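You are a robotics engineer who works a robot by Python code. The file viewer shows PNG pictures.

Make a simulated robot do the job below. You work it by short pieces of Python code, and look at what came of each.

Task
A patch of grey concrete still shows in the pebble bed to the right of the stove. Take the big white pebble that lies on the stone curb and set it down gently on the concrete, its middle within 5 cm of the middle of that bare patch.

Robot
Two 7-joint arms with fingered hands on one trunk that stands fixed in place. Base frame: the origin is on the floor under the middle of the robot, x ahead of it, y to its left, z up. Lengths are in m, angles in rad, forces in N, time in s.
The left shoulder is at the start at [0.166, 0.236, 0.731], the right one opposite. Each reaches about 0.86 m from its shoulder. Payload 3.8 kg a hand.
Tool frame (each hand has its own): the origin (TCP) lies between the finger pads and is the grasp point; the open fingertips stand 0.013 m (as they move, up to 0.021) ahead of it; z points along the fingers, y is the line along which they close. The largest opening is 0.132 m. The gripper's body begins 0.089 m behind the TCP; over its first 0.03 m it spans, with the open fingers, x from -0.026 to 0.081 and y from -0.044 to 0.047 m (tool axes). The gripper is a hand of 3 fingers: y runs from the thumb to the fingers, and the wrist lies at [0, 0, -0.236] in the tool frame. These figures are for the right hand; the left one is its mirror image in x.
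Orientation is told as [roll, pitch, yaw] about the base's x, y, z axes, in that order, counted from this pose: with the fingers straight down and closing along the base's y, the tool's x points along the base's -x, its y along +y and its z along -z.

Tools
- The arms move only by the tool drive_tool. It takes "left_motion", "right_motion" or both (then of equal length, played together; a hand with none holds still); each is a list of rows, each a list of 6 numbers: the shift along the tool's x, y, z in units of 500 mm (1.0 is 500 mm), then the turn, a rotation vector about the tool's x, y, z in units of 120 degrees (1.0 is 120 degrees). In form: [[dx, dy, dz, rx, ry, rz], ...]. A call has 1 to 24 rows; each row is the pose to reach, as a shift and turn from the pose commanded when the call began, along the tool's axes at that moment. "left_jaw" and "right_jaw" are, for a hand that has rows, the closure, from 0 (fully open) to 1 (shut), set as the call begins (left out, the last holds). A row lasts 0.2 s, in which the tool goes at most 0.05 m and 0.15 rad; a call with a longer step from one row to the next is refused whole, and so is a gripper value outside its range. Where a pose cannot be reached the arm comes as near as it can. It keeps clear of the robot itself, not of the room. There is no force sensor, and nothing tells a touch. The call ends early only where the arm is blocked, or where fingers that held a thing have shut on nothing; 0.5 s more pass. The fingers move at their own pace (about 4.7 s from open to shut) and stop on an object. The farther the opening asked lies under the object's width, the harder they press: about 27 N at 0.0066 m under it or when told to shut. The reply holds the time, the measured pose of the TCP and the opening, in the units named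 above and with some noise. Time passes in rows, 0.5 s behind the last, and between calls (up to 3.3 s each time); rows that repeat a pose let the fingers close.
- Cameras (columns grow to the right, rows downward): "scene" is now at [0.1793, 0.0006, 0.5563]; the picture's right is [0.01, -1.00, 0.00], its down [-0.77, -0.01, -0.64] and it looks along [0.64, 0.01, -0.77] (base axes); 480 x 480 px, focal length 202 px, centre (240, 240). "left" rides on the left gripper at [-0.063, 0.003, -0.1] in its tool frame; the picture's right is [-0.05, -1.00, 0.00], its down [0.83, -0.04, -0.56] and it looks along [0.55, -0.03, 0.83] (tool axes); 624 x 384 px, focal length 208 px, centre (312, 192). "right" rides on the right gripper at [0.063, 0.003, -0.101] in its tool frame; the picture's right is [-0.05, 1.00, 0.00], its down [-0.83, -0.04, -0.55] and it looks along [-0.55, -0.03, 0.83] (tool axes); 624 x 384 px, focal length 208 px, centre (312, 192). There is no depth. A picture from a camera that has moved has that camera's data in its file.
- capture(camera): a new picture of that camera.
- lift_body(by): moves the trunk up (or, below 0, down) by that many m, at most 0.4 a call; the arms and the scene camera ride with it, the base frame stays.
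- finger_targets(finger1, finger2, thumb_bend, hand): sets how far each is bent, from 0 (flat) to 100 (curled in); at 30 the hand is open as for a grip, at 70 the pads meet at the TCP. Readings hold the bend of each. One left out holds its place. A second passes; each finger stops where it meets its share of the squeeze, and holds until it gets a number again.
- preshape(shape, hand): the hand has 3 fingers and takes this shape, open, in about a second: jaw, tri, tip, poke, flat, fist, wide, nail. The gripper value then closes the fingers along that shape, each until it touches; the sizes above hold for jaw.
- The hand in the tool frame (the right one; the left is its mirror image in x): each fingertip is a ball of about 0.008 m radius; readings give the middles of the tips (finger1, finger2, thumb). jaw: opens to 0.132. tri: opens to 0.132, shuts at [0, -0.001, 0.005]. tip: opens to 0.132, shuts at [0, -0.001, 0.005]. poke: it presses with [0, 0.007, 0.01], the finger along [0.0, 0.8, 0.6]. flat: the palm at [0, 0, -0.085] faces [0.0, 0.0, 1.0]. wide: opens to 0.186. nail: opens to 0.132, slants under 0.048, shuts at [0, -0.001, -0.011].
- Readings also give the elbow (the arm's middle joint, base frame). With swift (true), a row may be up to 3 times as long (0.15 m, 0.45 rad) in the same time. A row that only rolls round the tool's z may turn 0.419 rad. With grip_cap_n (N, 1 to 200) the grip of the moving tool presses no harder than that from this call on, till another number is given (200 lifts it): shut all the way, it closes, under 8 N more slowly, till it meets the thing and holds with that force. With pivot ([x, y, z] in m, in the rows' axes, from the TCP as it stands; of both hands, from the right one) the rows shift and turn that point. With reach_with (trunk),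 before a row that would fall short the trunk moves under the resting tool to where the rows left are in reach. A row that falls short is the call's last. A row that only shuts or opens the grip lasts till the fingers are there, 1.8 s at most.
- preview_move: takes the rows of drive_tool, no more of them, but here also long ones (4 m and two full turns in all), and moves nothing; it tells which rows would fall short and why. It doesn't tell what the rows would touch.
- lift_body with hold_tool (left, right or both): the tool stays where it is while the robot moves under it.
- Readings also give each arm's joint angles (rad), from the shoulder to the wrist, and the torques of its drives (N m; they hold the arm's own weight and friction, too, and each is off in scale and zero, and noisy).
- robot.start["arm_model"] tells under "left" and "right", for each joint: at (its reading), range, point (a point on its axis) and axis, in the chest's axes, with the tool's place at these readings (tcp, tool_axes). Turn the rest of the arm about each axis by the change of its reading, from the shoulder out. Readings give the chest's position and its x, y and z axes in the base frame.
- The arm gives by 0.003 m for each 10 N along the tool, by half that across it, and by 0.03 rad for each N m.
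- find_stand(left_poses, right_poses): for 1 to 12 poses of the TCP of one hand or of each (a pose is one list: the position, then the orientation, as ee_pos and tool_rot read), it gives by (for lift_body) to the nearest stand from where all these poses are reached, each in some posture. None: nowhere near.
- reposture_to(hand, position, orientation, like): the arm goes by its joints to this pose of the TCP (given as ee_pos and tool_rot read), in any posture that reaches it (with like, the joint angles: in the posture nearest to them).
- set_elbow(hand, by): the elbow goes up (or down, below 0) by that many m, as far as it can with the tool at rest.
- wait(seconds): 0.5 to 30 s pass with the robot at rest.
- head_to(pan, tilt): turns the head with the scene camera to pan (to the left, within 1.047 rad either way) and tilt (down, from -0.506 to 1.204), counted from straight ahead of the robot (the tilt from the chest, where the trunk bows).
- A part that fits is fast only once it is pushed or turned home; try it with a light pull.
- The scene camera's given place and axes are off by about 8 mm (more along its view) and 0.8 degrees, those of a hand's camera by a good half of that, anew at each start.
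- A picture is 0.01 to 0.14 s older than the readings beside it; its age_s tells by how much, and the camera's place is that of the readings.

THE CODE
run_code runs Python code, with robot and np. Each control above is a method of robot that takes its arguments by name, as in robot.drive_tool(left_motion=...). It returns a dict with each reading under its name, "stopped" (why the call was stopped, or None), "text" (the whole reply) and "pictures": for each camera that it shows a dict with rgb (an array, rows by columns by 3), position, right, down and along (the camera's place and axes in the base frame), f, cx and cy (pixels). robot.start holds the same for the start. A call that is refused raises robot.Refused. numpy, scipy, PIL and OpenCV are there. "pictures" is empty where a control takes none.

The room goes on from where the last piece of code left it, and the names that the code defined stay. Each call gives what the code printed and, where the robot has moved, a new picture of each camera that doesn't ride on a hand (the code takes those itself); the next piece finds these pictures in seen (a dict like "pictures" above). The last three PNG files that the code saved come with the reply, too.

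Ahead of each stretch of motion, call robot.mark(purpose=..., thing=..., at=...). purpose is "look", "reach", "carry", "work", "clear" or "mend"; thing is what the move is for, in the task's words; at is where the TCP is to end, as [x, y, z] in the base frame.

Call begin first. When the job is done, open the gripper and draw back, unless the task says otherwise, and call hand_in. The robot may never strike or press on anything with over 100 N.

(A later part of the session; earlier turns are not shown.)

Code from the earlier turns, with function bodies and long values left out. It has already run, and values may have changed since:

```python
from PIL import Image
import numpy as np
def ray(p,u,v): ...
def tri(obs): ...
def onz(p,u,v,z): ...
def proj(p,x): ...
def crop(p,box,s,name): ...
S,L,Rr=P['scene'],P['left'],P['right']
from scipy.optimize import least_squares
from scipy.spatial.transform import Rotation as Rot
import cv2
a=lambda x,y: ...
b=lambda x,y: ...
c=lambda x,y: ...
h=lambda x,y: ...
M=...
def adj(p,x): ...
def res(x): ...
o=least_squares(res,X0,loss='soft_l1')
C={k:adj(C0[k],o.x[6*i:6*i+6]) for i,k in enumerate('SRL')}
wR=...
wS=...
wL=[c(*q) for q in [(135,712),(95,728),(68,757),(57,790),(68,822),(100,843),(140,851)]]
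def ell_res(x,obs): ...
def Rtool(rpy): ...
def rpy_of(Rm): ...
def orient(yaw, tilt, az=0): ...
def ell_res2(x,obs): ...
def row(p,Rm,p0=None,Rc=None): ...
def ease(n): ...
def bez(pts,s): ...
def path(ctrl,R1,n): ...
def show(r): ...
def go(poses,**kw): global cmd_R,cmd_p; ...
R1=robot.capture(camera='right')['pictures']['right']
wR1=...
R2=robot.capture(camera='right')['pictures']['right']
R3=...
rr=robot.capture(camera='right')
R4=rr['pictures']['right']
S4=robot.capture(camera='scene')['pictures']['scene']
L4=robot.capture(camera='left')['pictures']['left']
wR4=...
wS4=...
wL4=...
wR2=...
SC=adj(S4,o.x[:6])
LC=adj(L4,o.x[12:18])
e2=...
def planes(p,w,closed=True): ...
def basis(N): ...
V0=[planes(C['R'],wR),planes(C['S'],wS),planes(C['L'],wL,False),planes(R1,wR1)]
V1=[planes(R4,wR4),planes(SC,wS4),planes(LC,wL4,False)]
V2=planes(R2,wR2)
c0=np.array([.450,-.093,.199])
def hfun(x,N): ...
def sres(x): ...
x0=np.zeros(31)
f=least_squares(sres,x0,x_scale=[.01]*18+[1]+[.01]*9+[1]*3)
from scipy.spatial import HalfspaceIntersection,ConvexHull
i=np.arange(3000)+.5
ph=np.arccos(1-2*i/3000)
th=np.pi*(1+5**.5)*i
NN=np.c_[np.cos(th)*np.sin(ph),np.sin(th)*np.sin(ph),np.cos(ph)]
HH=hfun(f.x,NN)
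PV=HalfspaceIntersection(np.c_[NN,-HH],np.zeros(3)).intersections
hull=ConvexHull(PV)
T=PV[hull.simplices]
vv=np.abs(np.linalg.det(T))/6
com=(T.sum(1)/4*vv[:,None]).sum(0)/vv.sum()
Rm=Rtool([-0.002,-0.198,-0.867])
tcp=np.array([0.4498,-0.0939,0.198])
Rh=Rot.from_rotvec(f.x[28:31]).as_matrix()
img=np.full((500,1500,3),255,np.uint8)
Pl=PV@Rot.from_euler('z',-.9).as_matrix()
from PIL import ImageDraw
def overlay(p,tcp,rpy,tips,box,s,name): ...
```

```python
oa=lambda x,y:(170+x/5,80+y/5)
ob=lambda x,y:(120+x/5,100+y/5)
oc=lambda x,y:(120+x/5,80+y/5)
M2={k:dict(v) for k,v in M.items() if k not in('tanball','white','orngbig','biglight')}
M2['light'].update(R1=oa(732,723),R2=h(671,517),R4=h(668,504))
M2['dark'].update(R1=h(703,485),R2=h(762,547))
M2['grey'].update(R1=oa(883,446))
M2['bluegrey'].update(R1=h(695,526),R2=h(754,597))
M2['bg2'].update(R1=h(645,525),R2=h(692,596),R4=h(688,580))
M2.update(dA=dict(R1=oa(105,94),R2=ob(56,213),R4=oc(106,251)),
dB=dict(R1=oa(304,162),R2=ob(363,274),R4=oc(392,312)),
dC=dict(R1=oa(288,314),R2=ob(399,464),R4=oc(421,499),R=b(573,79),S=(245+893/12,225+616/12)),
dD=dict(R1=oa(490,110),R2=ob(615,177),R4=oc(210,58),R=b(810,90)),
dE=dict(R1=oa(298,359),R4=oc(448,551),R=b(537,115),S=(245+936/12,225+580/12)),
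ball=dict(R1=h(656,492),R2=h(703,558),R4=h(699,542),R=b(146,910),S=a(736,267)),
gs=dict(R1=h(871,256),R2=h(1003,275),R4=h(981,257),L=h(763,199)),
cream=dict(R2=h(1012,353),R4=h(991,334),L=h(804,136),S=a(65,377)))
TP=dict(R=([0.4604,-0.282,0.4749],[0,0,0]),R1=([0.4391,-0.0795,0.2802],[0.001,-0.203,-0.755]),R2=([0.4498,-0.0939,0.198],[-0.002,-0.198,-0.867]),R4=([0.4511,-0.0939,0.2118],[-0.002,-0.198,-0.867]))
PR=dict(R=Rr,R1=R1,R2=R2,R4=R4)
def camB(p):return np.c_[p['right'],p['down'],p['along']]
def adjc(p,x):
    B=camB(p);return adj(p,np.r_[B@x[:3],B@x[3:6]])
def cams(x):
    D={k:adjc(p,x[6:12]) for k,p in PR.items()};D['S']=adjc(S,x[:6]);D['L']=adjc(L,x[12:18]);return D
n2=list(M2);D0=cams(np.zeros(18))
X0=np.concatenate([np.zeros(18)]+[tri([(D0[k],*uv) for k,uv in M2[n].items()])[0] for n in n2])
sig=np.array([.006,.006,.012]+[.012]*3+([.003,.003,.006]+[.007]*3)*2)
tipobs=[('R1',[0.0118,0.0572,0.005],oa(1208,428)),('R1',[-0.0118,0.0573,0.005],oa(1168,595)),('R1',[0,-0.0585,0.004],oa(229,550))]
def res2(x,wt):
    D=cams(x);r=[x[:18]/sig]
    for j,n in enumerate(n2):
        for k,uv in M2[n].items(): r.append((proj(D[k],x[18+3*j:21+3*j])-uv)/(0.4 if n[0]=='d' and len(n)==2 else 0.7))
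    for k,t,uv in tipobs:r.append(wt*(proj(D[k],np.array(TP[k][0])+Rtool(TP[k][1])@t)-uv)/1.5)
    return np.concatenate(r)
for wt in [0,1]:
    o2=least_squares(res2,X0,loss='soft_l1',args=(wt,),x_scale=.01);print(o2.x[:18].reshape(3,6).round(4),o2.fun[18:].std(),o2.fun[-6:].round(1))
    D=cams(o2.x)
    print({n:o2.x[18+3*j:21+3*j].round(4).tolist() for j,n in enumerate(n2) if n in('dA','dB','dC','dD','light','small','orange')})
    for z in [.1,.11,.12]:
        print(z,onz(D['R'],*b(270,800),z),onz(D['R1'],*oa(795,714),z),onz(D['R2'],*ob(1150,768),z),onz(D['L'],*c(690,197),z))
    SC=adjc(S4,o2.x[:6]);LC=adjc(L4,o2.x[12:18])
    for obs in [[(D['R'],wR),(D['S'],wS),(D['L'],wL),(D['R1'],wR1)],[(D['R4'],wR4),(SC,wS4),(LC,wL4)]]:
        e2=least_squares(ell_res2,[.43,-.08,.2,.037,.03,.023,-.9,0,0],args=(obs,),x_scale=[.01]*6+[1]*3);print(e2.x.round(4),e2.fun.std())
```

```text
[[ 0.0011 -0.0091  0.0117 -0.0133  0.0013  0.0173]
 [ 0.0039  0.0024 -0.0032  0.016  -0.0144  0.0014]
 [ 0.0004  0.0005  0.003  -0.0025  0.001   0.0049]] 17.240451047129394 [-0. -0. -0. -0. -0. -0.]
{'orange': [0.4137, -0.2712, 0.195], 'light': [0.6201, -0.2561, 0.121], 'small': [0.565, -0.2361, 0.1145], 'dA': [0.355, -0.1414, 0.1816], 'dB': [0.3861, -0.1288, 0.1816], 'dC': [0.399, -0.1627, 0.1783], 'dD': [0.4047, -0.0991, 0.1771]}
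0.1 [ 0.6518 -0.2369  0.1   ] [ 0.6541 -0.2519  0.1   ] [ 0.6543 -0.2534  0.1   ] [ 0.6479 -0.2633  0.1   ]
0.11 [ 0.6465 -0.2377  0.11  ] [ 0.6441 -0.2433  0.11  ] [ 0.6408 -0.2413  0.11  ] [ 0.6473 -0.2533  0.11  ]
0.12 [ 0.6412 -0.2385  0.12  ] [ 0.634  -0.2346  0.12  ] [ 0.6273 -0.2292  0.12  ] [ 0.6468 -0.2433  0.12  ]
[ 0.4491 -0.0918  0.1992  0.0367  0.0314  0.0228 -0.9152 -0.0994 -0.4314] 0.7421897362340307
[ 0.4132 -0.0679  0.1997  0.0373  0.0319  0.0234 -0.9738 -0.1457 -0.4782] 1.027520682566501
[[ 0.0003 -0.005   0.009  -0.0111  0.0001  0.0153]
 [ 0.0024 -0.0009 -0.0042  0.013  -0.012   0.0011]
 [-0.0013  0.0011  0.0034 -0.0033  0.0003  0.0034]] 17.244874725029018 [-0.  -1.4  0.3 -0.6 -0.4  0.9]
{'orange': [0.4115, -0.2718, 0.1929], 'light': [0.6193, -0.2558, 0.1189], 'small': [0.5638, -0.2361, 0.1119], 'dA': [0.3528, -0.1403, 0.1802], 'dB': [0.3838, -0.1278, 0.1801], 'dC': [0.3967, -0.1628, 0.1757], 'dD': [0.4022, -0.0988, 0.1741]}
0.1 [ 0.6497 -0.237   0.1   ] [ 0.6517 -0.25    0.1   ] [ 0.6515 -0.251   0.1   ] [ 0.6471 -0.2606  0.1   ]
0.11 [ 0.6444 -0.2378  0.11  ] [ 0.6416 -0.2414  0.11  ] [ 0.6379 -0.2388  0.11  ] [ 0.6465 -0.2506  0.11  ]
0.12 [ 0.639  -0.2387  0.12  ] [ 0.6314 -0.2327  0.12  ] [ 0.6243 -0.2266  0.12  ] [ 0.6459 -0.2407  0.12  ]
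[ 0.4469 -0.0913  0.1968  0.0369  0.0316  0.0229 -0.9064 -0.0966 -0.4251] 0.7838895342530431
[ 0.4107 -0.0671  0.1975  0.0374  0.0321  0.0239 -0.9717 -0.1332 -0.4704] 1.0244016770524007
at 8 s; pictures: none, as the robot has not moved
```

```python
bad=[]
for j,n in enumerate(n2):
    ee={k:round(float(np.linalg.norm(proj(D[k],o2.x[18+3*j:21+3*j])-uv)),1) for k,uv in M2[n].items()};print(n,ee)
    bad+=[(n,k) for k in ee if ee[k]>3]
for n,k in bad:del M2[n][k]
n2=[n for n in M2 if len(M2[n])>1]
X0=np.concatenate([np.zeros(18)]+[tri([(D0[k],*uv) for k,uv in M2[n].items()])[0] for n in n2])
o2=least_squares(res2,X0,loss='soft_l1',args=(1.5,),x_scale=.01);print(o2.x[:18].reshape(3,6).round(4),o2.fun[18:].std(),o2.fun[-6:].round(1))
D=cams(o2.x);SC=adjc(S4,o2.x[:6]);LC=adjc(L4,o2.x[12:18])
print({n:o2.x[18+3*j:21+3*j].round(4).tolist() for j,n in enumerate(n2)})
V0=[planes(D['R'],wR),planes(D['S'],wS),planes(D['L'],wL,False),planes(D['R1'],wR1)]
V1=[planes(D['R4'],wR4),planes(SC,wS4),planes(LC,wL4,False)]
V2=planes(D['R2'],wR2)
c0=np.array([.447,-.091,.198])
f=least_squares(sres,x0,x_scale=[.01]*18+[1]+[.01]*9+[1]*3);print(f.x[16:].round(4).tolist(),f.fun.std())
HH=hfun(f.x,NN);PV=HalfspaceIntersection(np.c_[NN,-HH],np.zeros(3)).intersections
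hull=ConvexHull(PV);T=PV[hull.simplices];vv=np.abs(np.linalg.det(T))/6;com=(T.sum(1)/4*vv[:,None]).sum(0)/vv.sum();print('com',com,vv.sum(),PV.min(0),PV.max(0))
Rh=Rot.from_rotvec(f.x[28:31]).as_matrix()
for t in [[0.0117,0.0337,0.005],[-0.0125,0.0297,0.0053],[-0.0005,-0.0352,0.0039]]:
    q=Rh.T@(tcp+Rm@t-c0-f.x[25:28]);d=NN@q-HH;k=d.argmax();print(d[k].round(4),(Rm.T@Rh@NN[k]).round(2))
print('com in tool',Rm.T@(c0+f.x[25:28]+com-tcp),'before',Rm.T@(c0+com-tcp))
img=np.full((500,1500,3),255,np.uint8);Pl=PV@Rot.from_euler('z',-.9).as_matrix()
for j,(u,v) in enumerate([(0,1),(0,2),(1,2)]):
    q=np.c_[250+500*j+Pl[:,u]*5000,250-Pl[:,v]*5000].astype(np.int32);cv2.polylines(img,[cv2.convexHull(q)],True,(0,0,0),2);cv2.drawMarker(img,(250+500*j,250),(255,0,0),0,480)
Image.fromarray(img).save('a.png')
print('top mark',tri([(D['R4'],180+622/5,478/5),(SC,245+274/12,225+410/12),(LC,365+36.5,170+47.5)]))
print('top mark2',tri([(D['R4'],180+345/5,470/5),(SC,245+358/12,225+502/12)]))
```

```text
orange {'S': 0.4, 'R': 0.8, 'L': 0.9}
light {'S': 0.1, 'R': 0.3, 'L': 0.2, 'R1': 0.4, 'R2': 0.8, 'R4': 1.4}
orng2 {'S': 0.2, 'R': 0.2, 'L': 0.1}
grey {'R': 0.8, 'L': 0.3, 'R1': 0.2}
brownE {'R': 0.1, 'L': 0.1}
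small {'R': 0.6, 'L': 0.3}
pink {'S': 0.3, 'R': 0.2}
dark {'S': 0.1, 'R': 0.3, 'R1': 0.8, 'R2': 0.7}
tan3 {'S': 0.4, 'R': 0.3}
tiny {'S': 0.3, 'R': 0.3}
bluegrey {'S': 0.2, 'R': 0.9, 'R1': 0.1, 'R2': 0.4}
bg2 {'S': 0.4, 'R': 0.2, 'R1': 0.4, 'R2': 0.1, 'R4': 0.6}
pinkflat {'R': 0.2, 'L': 0.1}
yel {'S': 1.0, 'R': 1.3, 'L': 0.2}
cc {'S': 0.7, 'R': 0.4, 'L': 0.3}
dA {'R1': 0.1, 'R2': 3.6, 'R4': 1.2}
dB {'R1': 0.2, 'R2': 3.4, 'R4': 1.2}
dC {'R1': 0.9, 'R2': 1.4, 'R4': 1.4, 'R': 0.3, 'S': 0.2}
dD {'R1': 2.2, 'R2': 0.1, 'R4': 88.0, 'R': 0.2}
dE {'R1': 0.9, 'R4': 0.6, 'R': 0.2, 'S': 0.2}
ball {'R1': 0.2, 'R2': 0.4, 'R4': 0.1, 'R': 0.3, 'S': 0.3}
gs {'R1': 0.7, 'R2': 2.0, 'R4': 1.1, 'L': 0.3}
cream {'R2': 2.3, 'R4': 0.7, 'L': 0.5, 'S': 1.5}
[[ 0.0009 -0.0042  0.0069 -0.0089 -0.0029  0.0107]
 [ 0.0016 -0.0017 -0.0046  0.0076 -0.0069 -0.003 ]
 [-0.0027  0.0021  0.0017 -0.0044  0.0019  0.0002]] 0.9463631688763781 [-0.  -1.1  0.2 -0.3 -0.3  1.2]
{'orange': [0.4123, -0.2718, 0.1942], 'light': [0.6201, -0.2545, 0.1207], 'orng2': [0.5747, -0.0656, 0.1375], 'grey': [0.5437, -0.1158, 0.1366], 'brownE': [0.5317, -0.2089, 0.125], 'small': [0.5645, -0.235, 0.1135], 'pink': [0.6939, -0.0938, 0.1397], 'dark': [0.7195, -0.2436, 0.1223], 'tan3': [0.716, -0.145, 0.1463], 'tiny': [0.758, -0.2255, 0.1344], 'bluegrey': [0.7401, -0.2782, 0.1509], 'bg2': [0.7115, -0.3283, 0.1424], 'pinkflat': [0.6378, -0.0706, 0.1338], 'yel': [0.6599, 0.2032, 0.1204], 'cc': [0.4988, 0.103, 0.1726], 'dA': [0.3534, -0.1405, 0.1813], 'dB': [0.3843, -0.1271, 0.1823], 'dC': [0.397, -0.163, 0.1763], 'dD': [0.4024, -0.0988, 0.1743], 'dE': [0.4045, -0.1718, 0.1768], 'ball': [0.6917, -0.2905, 0.1229], 'gs': [0.5727, -0.0015, 0.1356], 'cream': [0.614, -0.0166, 0.1413]}
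[0.4107, -0.0671, -0.0453, 0.0023, -0.0004, -0.001, 0.0007, -0.0022, 0.0001, -0.0026, 0.0014, -0.0002, 0.029, 0.0115, 0.0574] 0.9442911672983544
com [ 0.00049945 -0.00138722  0.00035021] 0.00011462825101288779 [-0.0325985  -0.03096084 -0.02501583] [0.03439666 0.03384803 0.02764757]
0.0045 [0.17 0.92 0.35]
0.0035 [-0.39  0.86  0.32]
0.0042 [-0.24 -0.93  0.27]
com in tool [ 0.00530316 -0.00183834 -0.00119559] before [ 0.00252155 -0.0007767  -0.00086153]
top mark (array([ 0.4143, -0.0512,  0.2158]), [0.0012, 0.0011, 0.0021])
top mark2 (array([ 0.3976, -0.0651,  0.214 ]), [0.0004, 0.0004])
at 8 s; pictures: a.png
```

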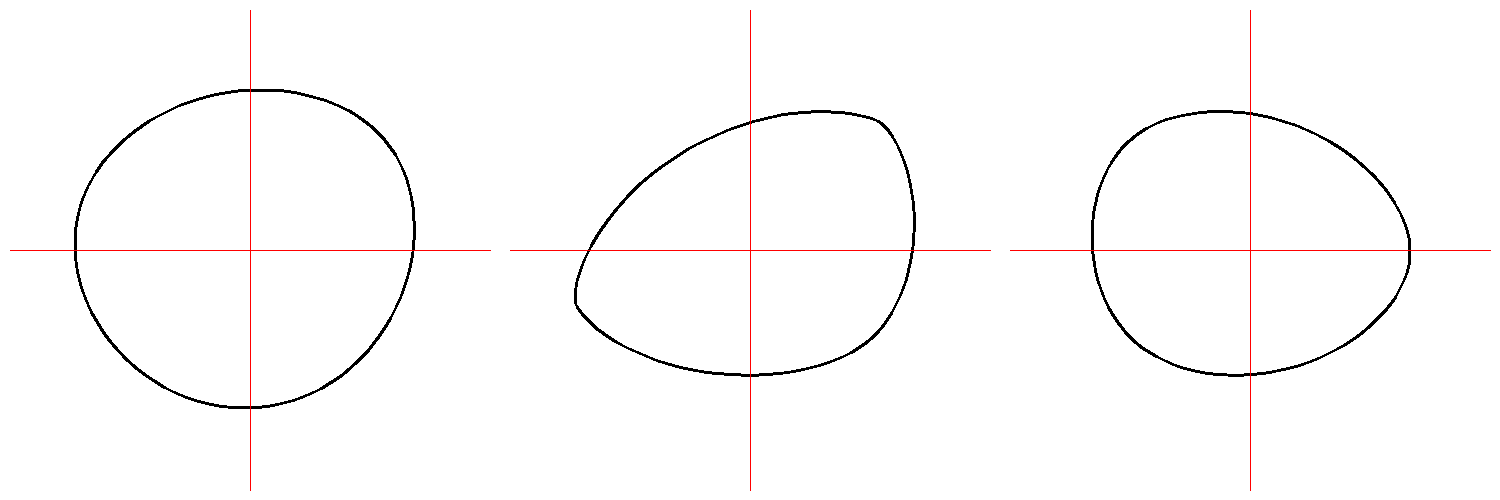

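```python
def topview(p,cen,z,half=.06,n=480):
    u=(np.arange(n)+.5-n/2)/(n/2)*half
    X,Y=np.meshgrid(cen[0]-u,cen[1]-u,indexing='ij');d=np.stack([X,Y,np.full_like(X,z)],-1)-p['position']
    zz=d@p['along'];mx=p['cx']+p['f']*(d@p['right'])/zz-.5;my=p['cy']+p['f']*(d@p['down'])/zz-.5
    im=cv2.remap(p['rgb'],mx.astype(np.float32),my.astype(np.float32),cv2.INTER_CUBIC);cv2.drawMarker(im,(n//2,n//2),(255,0,0),0,20);return im
def facing(p,cen,yw=-.9,half=.06,n=480):
    w=np.array(cen)-p['position'];w/=np.linalg.norm(w);ey=np.array([-np.sin(yw),np.cos(yw),0]);ey=ey-(ey@w)*w;ey/=np.linalg.norm(ey);ex=np.cross(w,ey)
    u=(np.arange(n)+.5-n/2)/(n/2)*half
    d=np.array(cen)-p['position']-u[:,None,None]*ex-u[None,:,None]*ey
    zz=d@p['along'];mx=p['cx']+p['f']*(d@p['right'])/zz-.5;my=p['cy']+p['f']*(d@p['down'])/zz-.5
    im=cv2.remap(p['rgb'],mx.astype(np.float32),my.astype(np.float32),cv2.INTER_CUBIC);cv2.drawMarker(im,(n//2,n//2),(255,0,0),0,240)
    print((Rot.from_euler('z',-yw).apply(w)).round(2));return im
c1=np.array([.4107,-.0671,.198])
Image.fromarray(np.vstack([np.hstack([facing(D['R4'],c1),facing(SC,c1),facing(LC,c1)]),np.hstack([facing(D['R1'],c0),facing(D['R'],c0),facing(D['R2'],c0)])])).save('a.png')
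for yw in np.arange(-1.5,0.3,.15):
    n=np.array([[-np.sin(yw),np.cos(yw),0]]);print(round(yw,2),(hfun(f.x,n)+hfun(f.x,-n)).round(4))
```

```text
[ 0.35 -0.15 -0.92]
[ 0.45  0.31 -0.84]
[ 0.   -0.71 -0.7 ]
[ 0.5   0.04 -0.86]
[-0.27  0.37 -0.89]
[ 0.69 -0.02 -0.72]
-1.5 [0.0666]
-1.35 [0.0657]
-1.2 [0.0649]
-1.05 [0.0641]
-0.9 [0.0635]
-0.75 [0.0631]
-0.6 [0.0631]
-0.45 [0.0632]
-0.3 [0.0636]
-0.15 [0.0641]
-0.0 [0.0648]
0.15 [0.0655]
at 8 s; pictures: a.png
```

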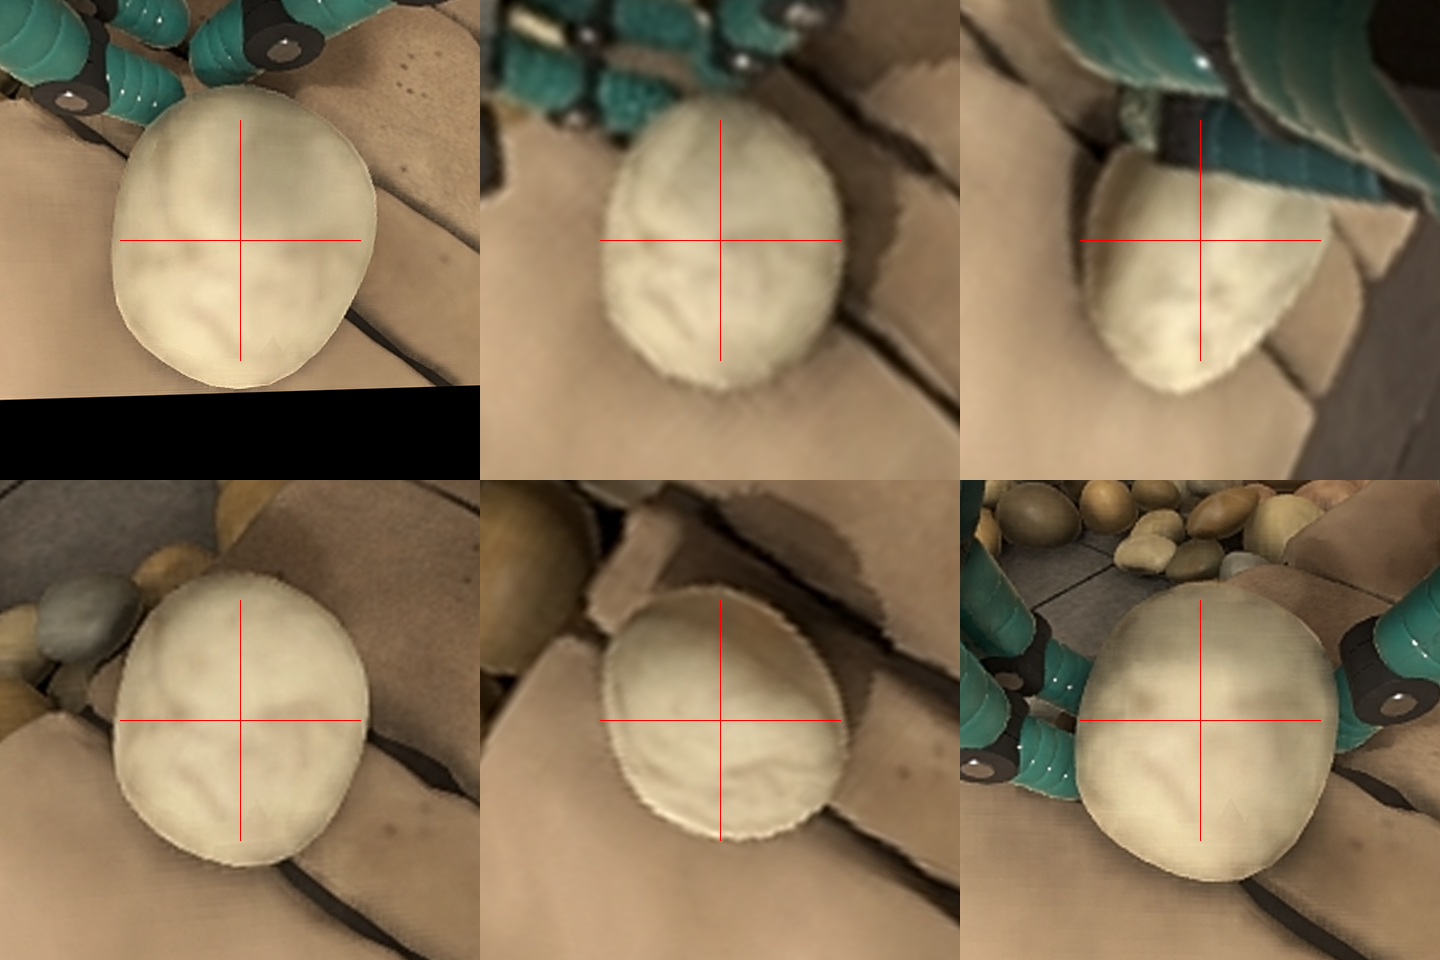

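```python
cmd_p=np.array([0.4511,-0.0939,0.2118]);cmd_R=Rtool([-0.002,-0.198,-0.867])
Rg=Rtool([-0.06,-0.32,-1.0]);print('tool y',Rg[:,1].round(3))
cen=np.array([.4105,-.0682,.1985])
g=cen-Rg[:,2]*0.003
pre=g-Rg[:,2]*0.035
poses=path([cmd_p+[.004,-.005,.03],pre+[.015,-.012,.025],pre],Rg,15)
print(np.array([p for p,_ in poses]).round(3))
Rp=Rot.from_euler('z',0.9).as_matrix()@Rg
pv=robot.preview_move(right_motion=[row(*q) for q in poses]+[row(g,Rg),row(g+[0,0,.07],Rg),row([.636,-.176,.2],Rp),row([.636,-.176,.12],Rp)])['text'];print(pv)
if pv.startswith('every'):
    robot.mark(purpose='mend',thing='big white pebble',at=[float(v) for v in g])
    r=go(poses,right_jaw=0.32)
    R5=adjc(robot.capture(camera='right')['pictures']['right'],o2.x[6:12]);S5=adjc(robot.capture(camera='scene')['pictures']['scene'],o2.x[:6]);L5=adjc(robot.capture(camera='left')['pictures']['left'],o2.x[12:18])
    crop(R5,(200,60,420,240),5,'a.png');crop(L5,(365,170,465,250),10,'c.png');print((proj(R5,cen)-[200,60])*5)
```

```text
tool y [ 0.85   0.523 -0.057]
[[ 0.451 -0.094  0.213]
 [ 0.451 -0.094  0.216]
 [ 0.451 -0.094  0.22 ]
 [ 0.45  -0.094  0.226]
 [ 0.448 -0.092  0.232]
 [ 0.444 -0.089  0.237]
 [ 0.439 -0.084  0.242]
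 [ 0.432 -0.079  0.245]
 [ 0.426 -0.074  0.246]
 [ 0.42  -0.068  0.246]
 [ 0.415 -0.064  0.244]
 [ 0.411 -0.061  0.241]
 [ 0.408 -0.059  0.238]
 [ 0.406 -0.057  0.235]
 [ 0.406 -0.057  0.235]]
every row is in reach
right fingertips at the last pose, as now bent (base frame): [[0.627, -0.167, 0.111], [0.649, -0.171, 0.118], [0.636, -0.187, 0.117]]
stopped None
time 11.4
left_ee_pos [0.5658, 0.101, 0.369]
right_ee_pos [0.4047, -0.0575, 0.2336]
right_tool_rot [-0.061, -0.314, -0.997]
right_finger_gap 0.0884
right_shape jaw
right_bend [43.0, 43.0, 44.0]
right_fingertips [[0.0121, 0.0529, 0.0058], [-0.012, 0.0513, 0.0049], [-0.0005, -0.0539, 0.0044]]
right_joint angles [1.344, 0.478, -1.169, 1.829, 0.459, -1.929, 0.904]
right_joint torques [8.66, 0.68, 3.8, 4.43, -0.03, -0.14, -0.04]
right_elbow [0.3408, -0.2863, 0.4617]
right joints allow a turn about the tool's z of [2.269, -4.538]
chest position [0.1233, 0.0006, 0.7448]
[564.18758244 517.18046408]
at 11 s; pictures: scene, a.png, c.png
```

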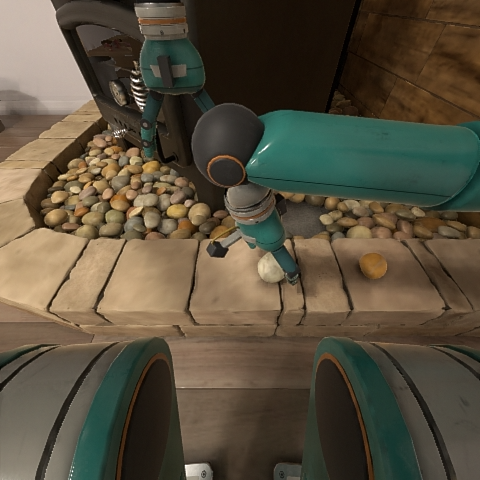

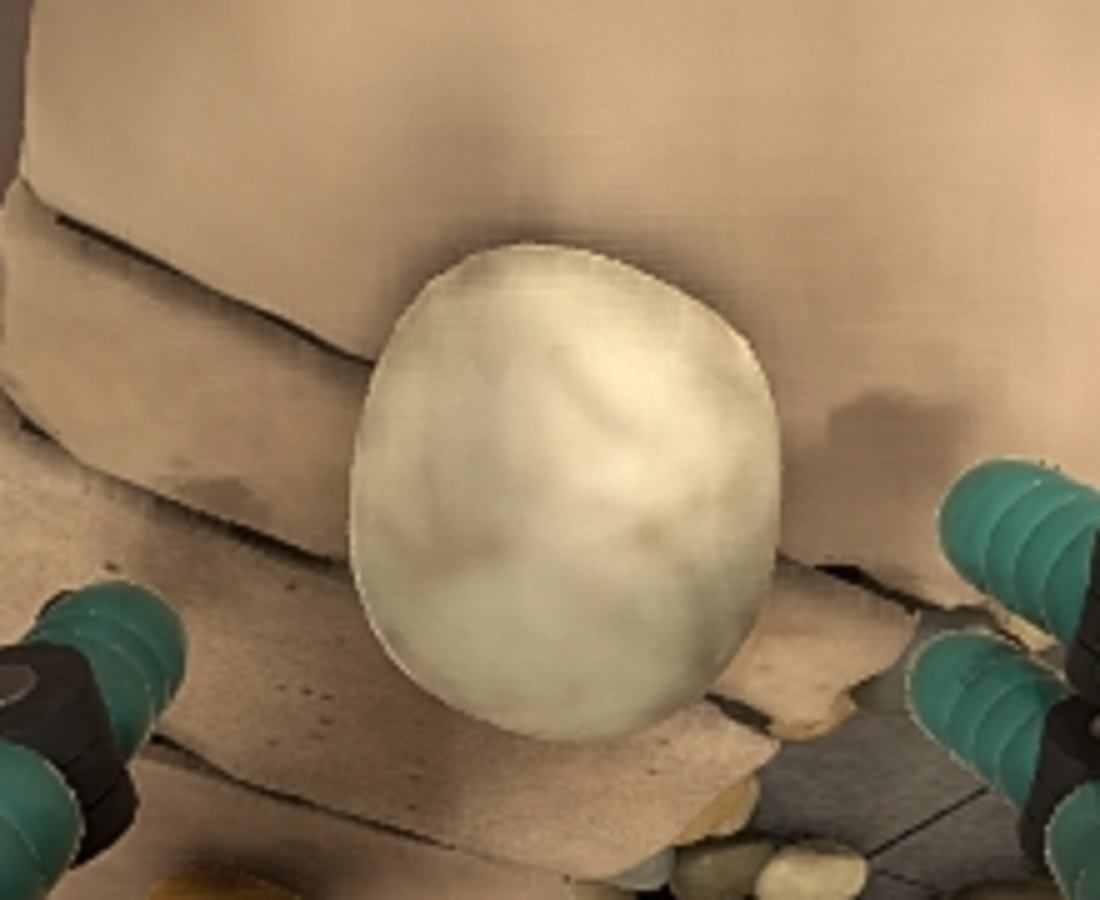

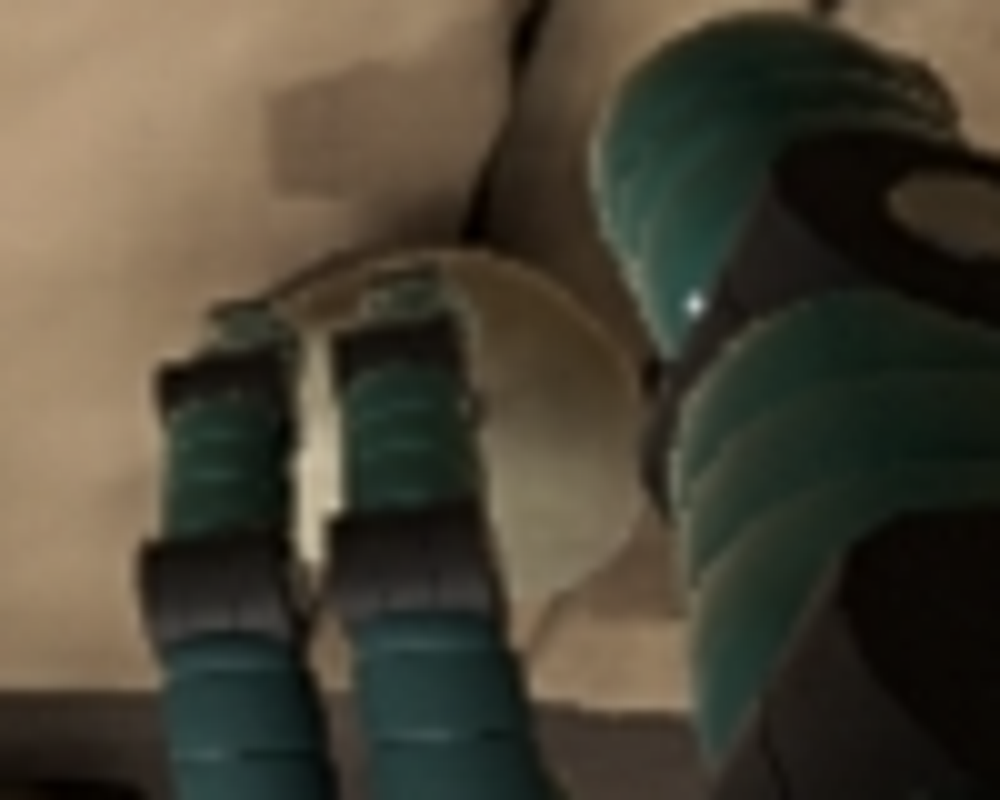

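```python
wR5=[(200+x/5,60+y/5) for x,y in [(535,241),(600,253),(670,283),(735,326),(768,380),(781,450),(780,530),(762,610),(725,675),(665,722),(590,743),(520,734),(450,706),(390,660),(357,600),(349,520),(355,440),(376,360),(412,298),(470,255)]]
wL5=[(365+x/10,170+y/10) for x,y in [(640,400),(610,335),(560,285),(500,255),(430,248),(350,268),(270,308),(215,370),(190,445),(205,500),(270,548),(350,578),(440,597),(520,598),(575,580),(622,540),(646,475)]]
V1=[planes(D['R4'],wR4),planes(SC,wS4),planes(LC,wL5)];V1[0]=np.vstack([V1[0],planes(R5,wR5)])
f=least_squares(sres,x0,x_scale=[.01]*18+[1]+[.01]*9+[1]*3);print(f.x[16:].round(4).tolist(),f.fun.std())
HH=hfun(f.x,NN);PV=HalfspaceIntersection(np.c_[NN,-HH],np.zeros(3)).intersections
hull=ConvexHull(PV);T=PV[hull.simplices];vv=np.abs(np.linalg.det(T))/6;com=(T.sum(1)/4*vv[:,None]).sum(0)/vv.sum()
c1=np.r_[f.x[16:18],c0[2]];Ry=Rot.from_euler('z',f.x[18]).as_matrix();print('com',c1+Ry@com,vv.sum(),PV.min(0),PV.max(0))
W=(PV@Ry.T+c1-g)@Rg
print('widest in tool at g',W[W[:,1].argmax()].round(4),W[W[:,1].argmin()].round(4))
e2=least_squares(ell_res2,[.41,-.07,.2,.037,.03,.023,-.9,0,0],args=([(D['R4'],wR4),(SC,wS4),(LC,wL5),(R5,wR5)],),x_scale=[.01]*6+[1]*3);print(e2.x.round(4),e2.fun.std(),(e2.x[:3]-g)@Rg)
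print('marks',tri([(D['R4'],180+622/5,478/5),(R5,200+645/5,60+531/5)]),tri([(D['R4'],180+377/5,206/5),(R5,200+499/5,60+385/5)]))
print('dots',[tri([(D['R4'],*M2[n]['R4']),(D['R1'],*M2[n]['R1']),(R5,200+x/5,60+y/5)]) for n,x,y in [('dA',88,567),('dC',312,692),('dE',327,723)]])
Image.fromarray(np.hstack([facing(R5,cen,-1),facing(L5,cen,-1),facing(S5,cen,-1)])).save('a.png')
overlay(L5,r['right_ee_pos'],r['right_tool_rot'],r['right_fingertips'],(365,170,465,250),10,'b.png')
overlay(S5,r['right_ee_pos'],r['right_tool_rot'],r['right_fingertips'],(225,215,325,305),10,'c.png')
```

```text
[0.41, -0.067, -0.0231, 0.0003, -0.0001, 0.0007, 0.0019, -0.0019, -0.0001, -0.0025, 0.0014, 0.0008, -0.0253, 0.044, 0.0429] 1.1304434997585464
com [ 0.41079304 -0.06805154  0.19694091] 0.00011407244976254885 [-0.03243598 -0.03128006 -0.02663266] [0.03526198 0.03374908 0.02520156]
widest in tool at g [-0.0018  0.0329  0.0035] [ 0.0016 -0.0317  0.0026]
[ 0.4097 -0.0664  0.1985  0.0365  0.0317  0.0257 -0.9552 -0.1075 -0.5293] 1.0189518811161575 [0.00184965 0.00031034 0.0023936 ]
marks (array([ 0.4158, -0.0537,  0.2112]), [0.0004, 0.0004]) (array([ 0.3912, -0.0516,  0.1997]), [0.0005, 0.0005])
dots [(array([ 0.3509, -0.1444,  0.1769]), [0.001, 0.002, 0.0027]), (array([ 0.3977, -0.1619,  0.1772]), [0.0008, 0.0002, 0.0007]), (array([ 0.4045, -0.1702,  0.1778]), [0.0006, 0.0003, 0.0004])]
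[ 0.69 -0.08 -0.72]
[ 0.08 -0.71 -0.7 ]
[ 0.42  0.36 -0.84]
at 11 s; pictures: a.png, b.png, c.png
```

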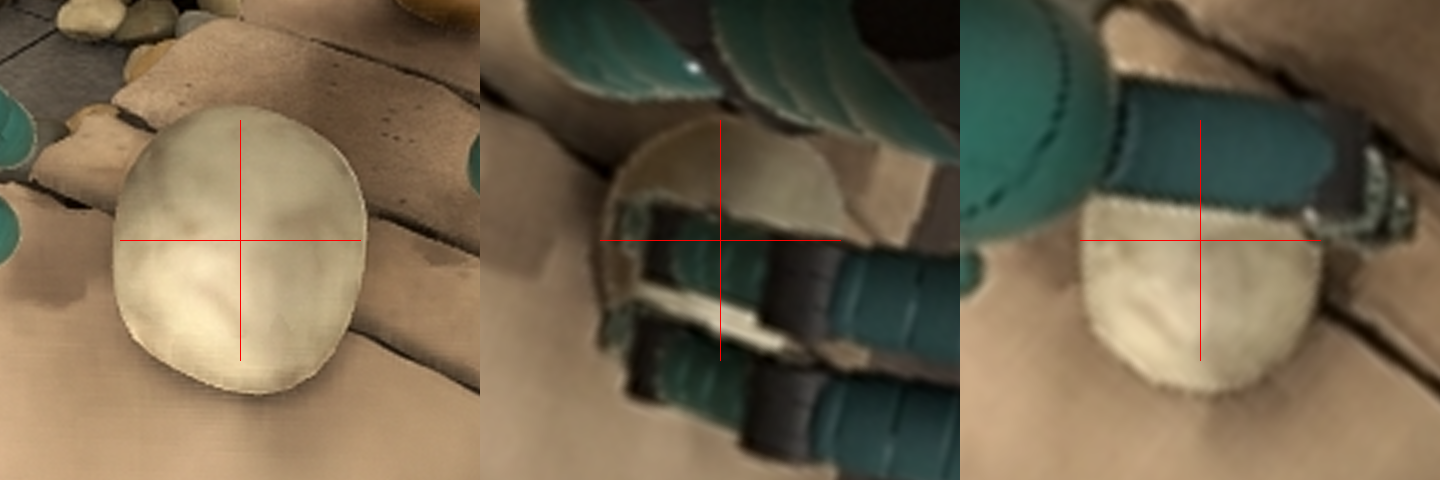

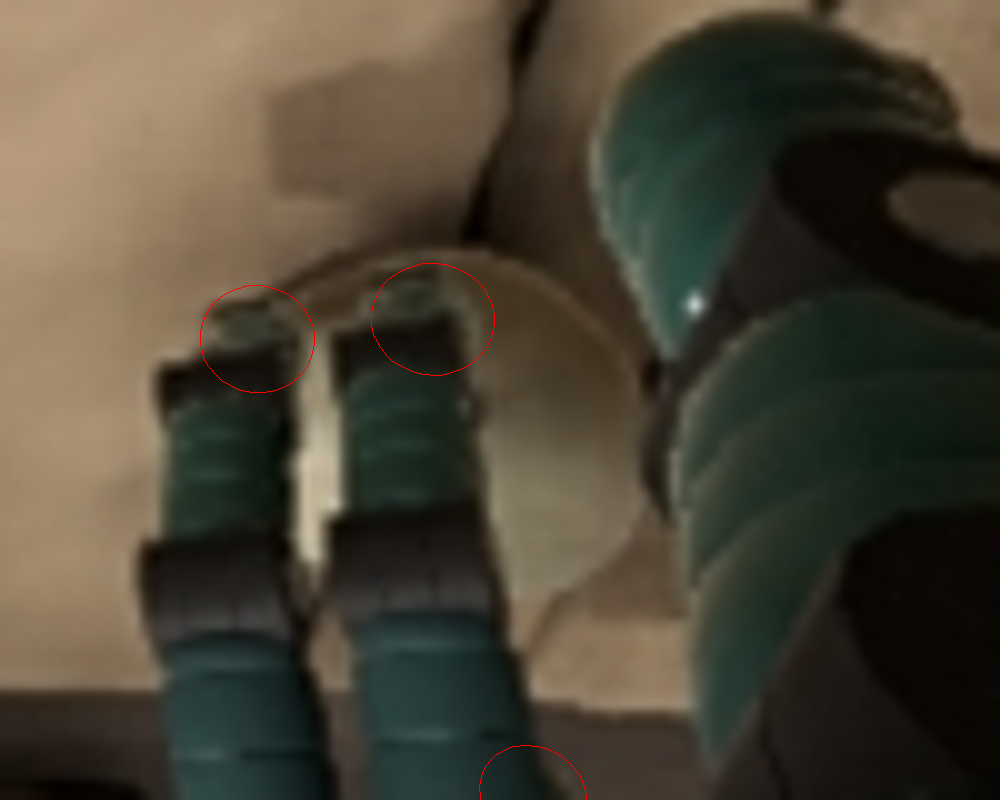

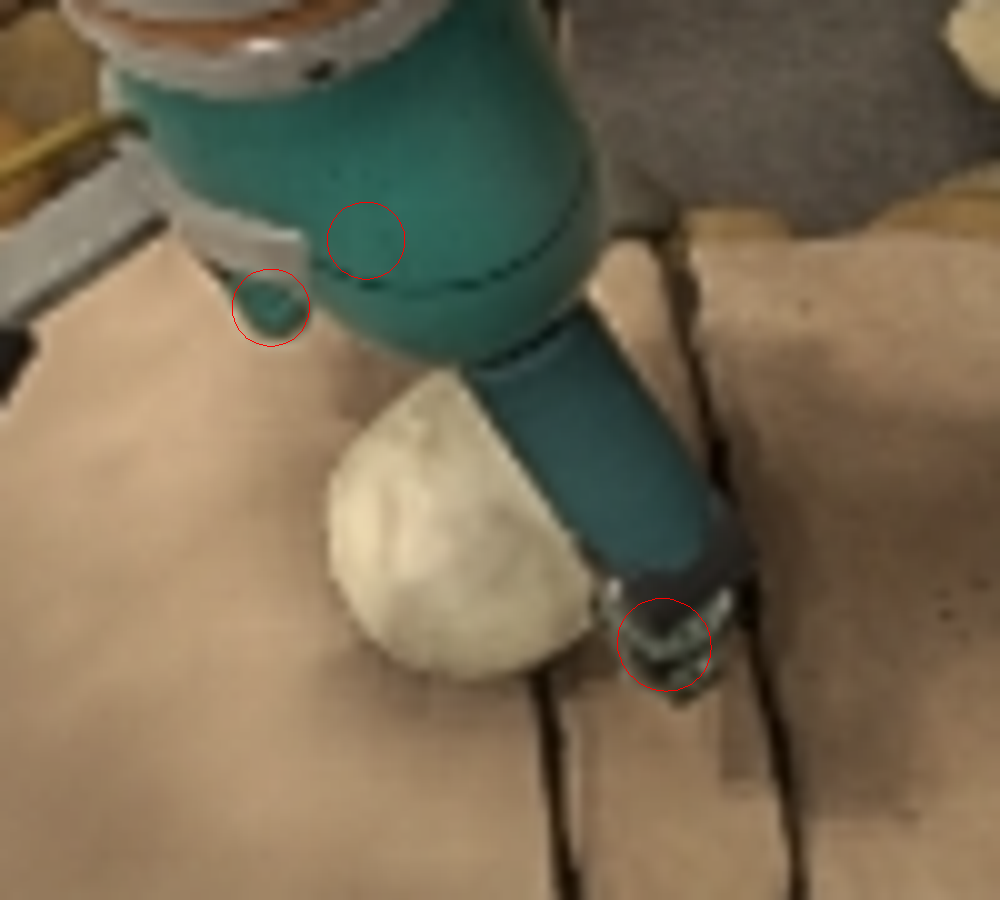

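```python
g=g+np.array([0,.0016,.001])
robot.mark(purpose='mend',thing='big white pebble',at=[float(v) for v in g])
r=go(path([g],Rg,4),right_jaw=0.40)
if r['stopped'] is None:
    r=go([(g,Rg)],right_jaw=0.66,grip_cap_n=8)
def snap():
    return [adjc(robot.capture(camera=k)['pictures'][k],o2.x[i:i+6]) for k,i in [('right',6),('scene',0),('left',12)]]
R6,S6,L6=snap();r6=r
overlay(R6,r['right_ee_pos'],r['right_tool_rot'],r['right_fingertips'],(190,100,430,270),5,'a.png')
crop(L6,(365,170,465,250),10,'b.png');crop(S6,(225,215,325,305),10,'c.png')
```

```text
stopped None
time 12.6
left_ee_pos [0.5658, 0.101, 0.369]
right_ee_pos [0.4102, -0.0659, 0.201]
right_tool_rot [-0.06, -0.315, -0.994]
right_finger_gap 0.0777
right_shape jaw
right_bend [46.0, 47.0, 47.0]
right_fingertips [[0.0117, 0.0475, 0.0053], [-0.0118, 0.0458, 0.0053], [0.0001, -0.0473, 0.0049]]
right_joint angles [1.318, 0.485, -1.189, 1.745, 0.426, -1.829, 0.876]
right_joint torques [9.2, 0.0, 3.93, 4.07, -0.02, -0.14, -0.07]
right_elbow [0.3334, -0.2889, 0.4572]
right joints allow a turn about the tool's z of [2.618, -4.712]
chest position [0.1233, 0.0006, 0.7448]
stopped None
time 13.7
left_ee_pos [0.5658, 0.101, 0.369]
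right_ee_pos [0.4105, -0.0656, 0.2009]
right_tool_rot [-0.059, -0.315, -0.996]
right_finger_gap 0.0536
right_shape jaw
right_bend [54.0, 54.0, 54.0]
right_fingertips [[0.0119, 0.0354, 0.0055], [-0.012, 0.035, 0.0049], [0.0002, -0.0348, 0.004]]
right_joint angles [1.318, 0.485, -1.189, 1.745, 0.424, -1.827, 0.878]
right_joint torques [8.73, 0.68, 4.03, 4.64, -0.03, -0.26, -0.07]
right_elbow [0.3334, -0.2889, 0.4572]
right joints allow a turn about the tool's z of [2.618, -4.712]
chest position [0.1233, 0.0006, 0.7448]
at 14 s; pictures: scene, a.png, b.png, c.png
```

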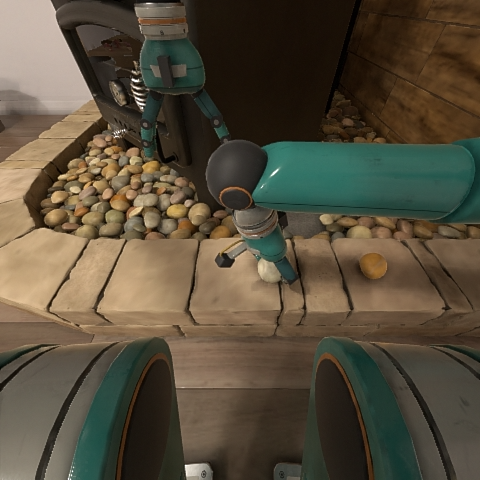

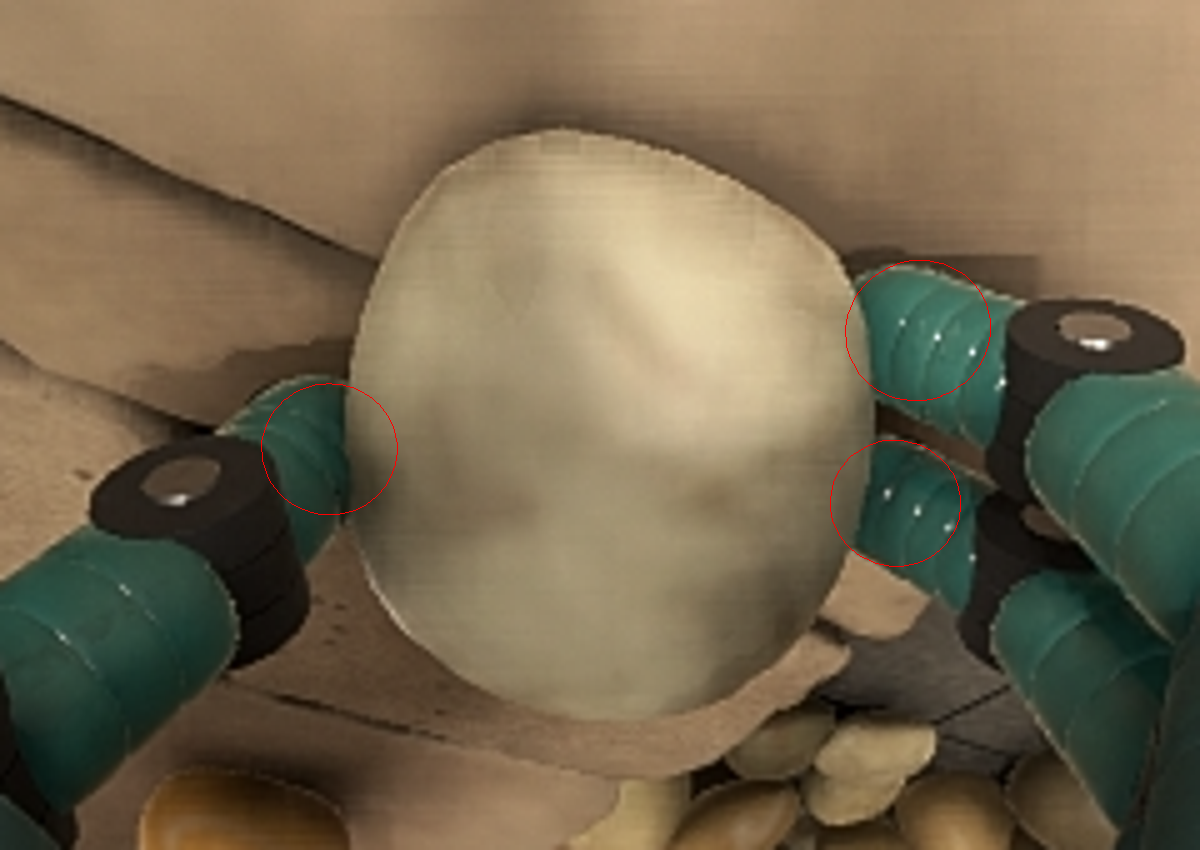

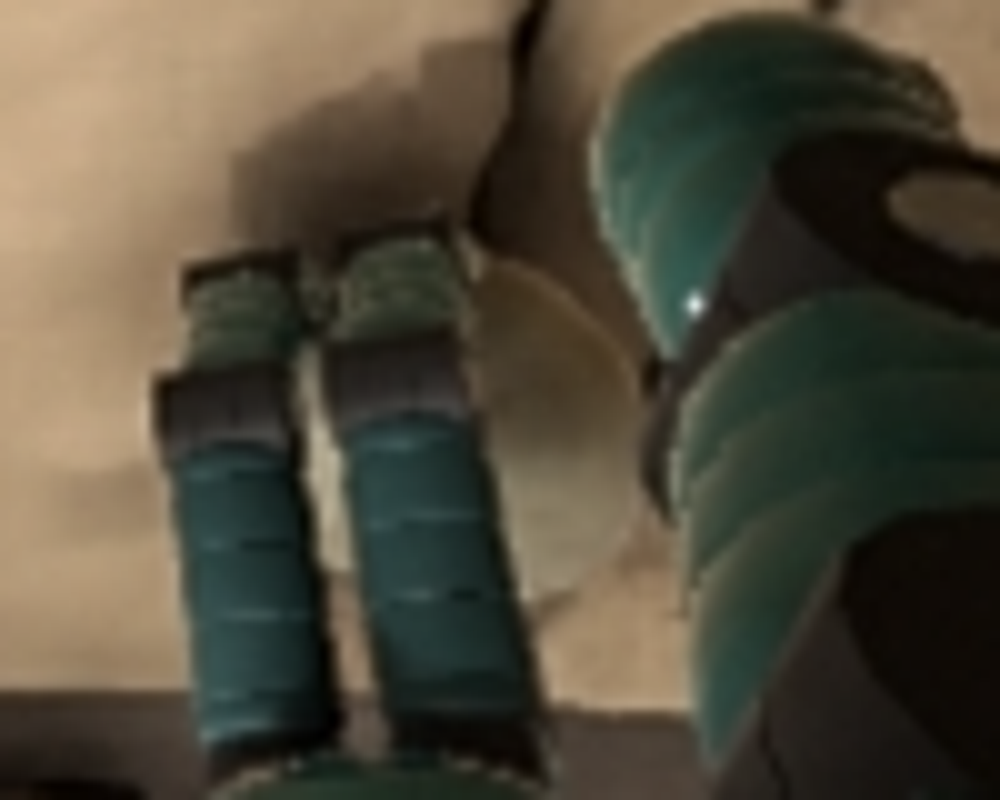

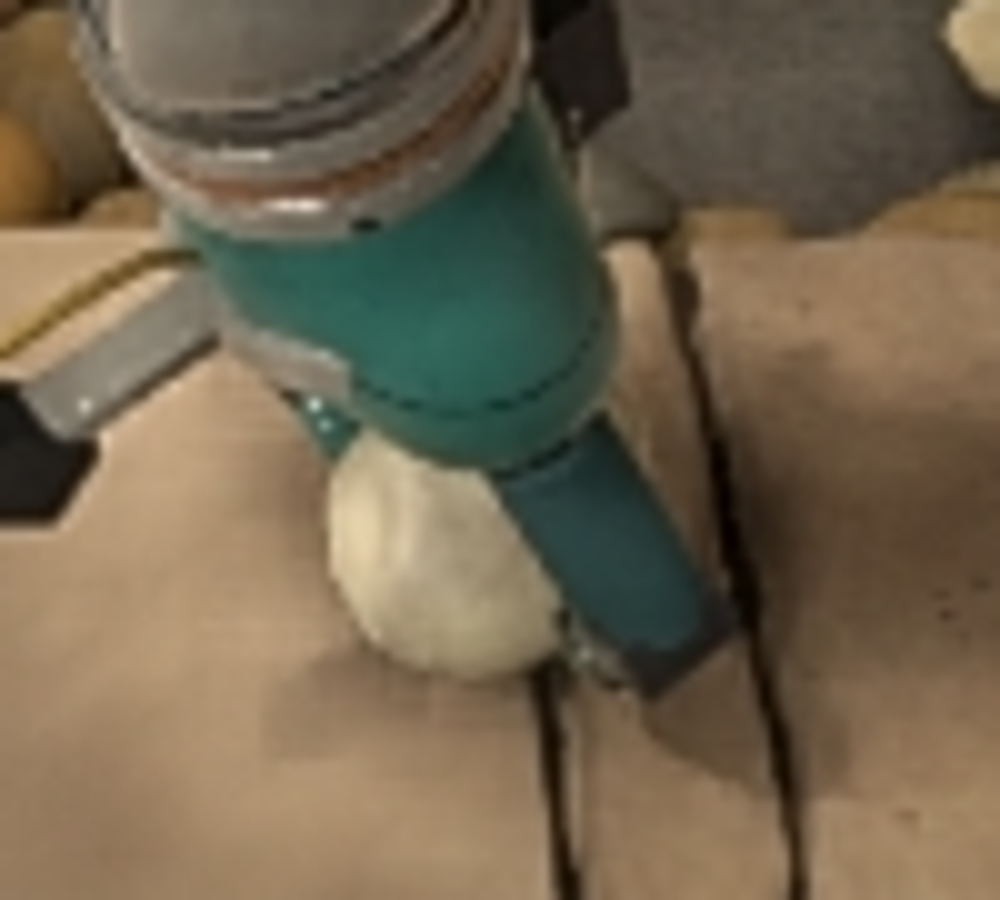

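```python
place=np.array([.636,-.175,.130])
robot.mark(purpose='carry',thing='big white pebble',at=[float(v) for v in place])
r=go(path([g+[0.002,-0.001,.022]],Rg,4))
R7,S7,L7=snap()
overlay(R7,r['right_ee_pos'],r['right_tool_rot'],r['right_fingertips'],(190,100,430,270),5,'a.png')
crop(L7,(365,170,465,250),10,'b.png')
```

```text
stopped None
time 14.9
left_ee_pos [0.5658, 0.101, 0.3689]
right_ee_pos [0.4122, -0.0662, 0.2234]
right_tool_rot [-0.064, -0.321, -0.994]
right_finger_gap 0.0532
right_shape jaw
right_bend [54.0, 54.0, 54.0]
right_fingertips [[0.0125, 0.0341, 0.0046], [-0.012, 0.035, 0.0049], [-0.0007, -0.0362, 0.0043]]
right_joint angles [1.346, 0.503, -1.176, 1.806, 0.463, -1.89, 0.89]
right_joint torques [10.3, 0.11, 4.26, 4.34, -0.02, -0.44, -0.09]
right_elbow [0.3428, -0.2902, 0.4647]
right joints allow a turn about the tool's z of [2.618, -4.538]
chest position [0.1233, 0.0006, 0.7452]
at 15 s; pictures: scene, a.png, b.png
```

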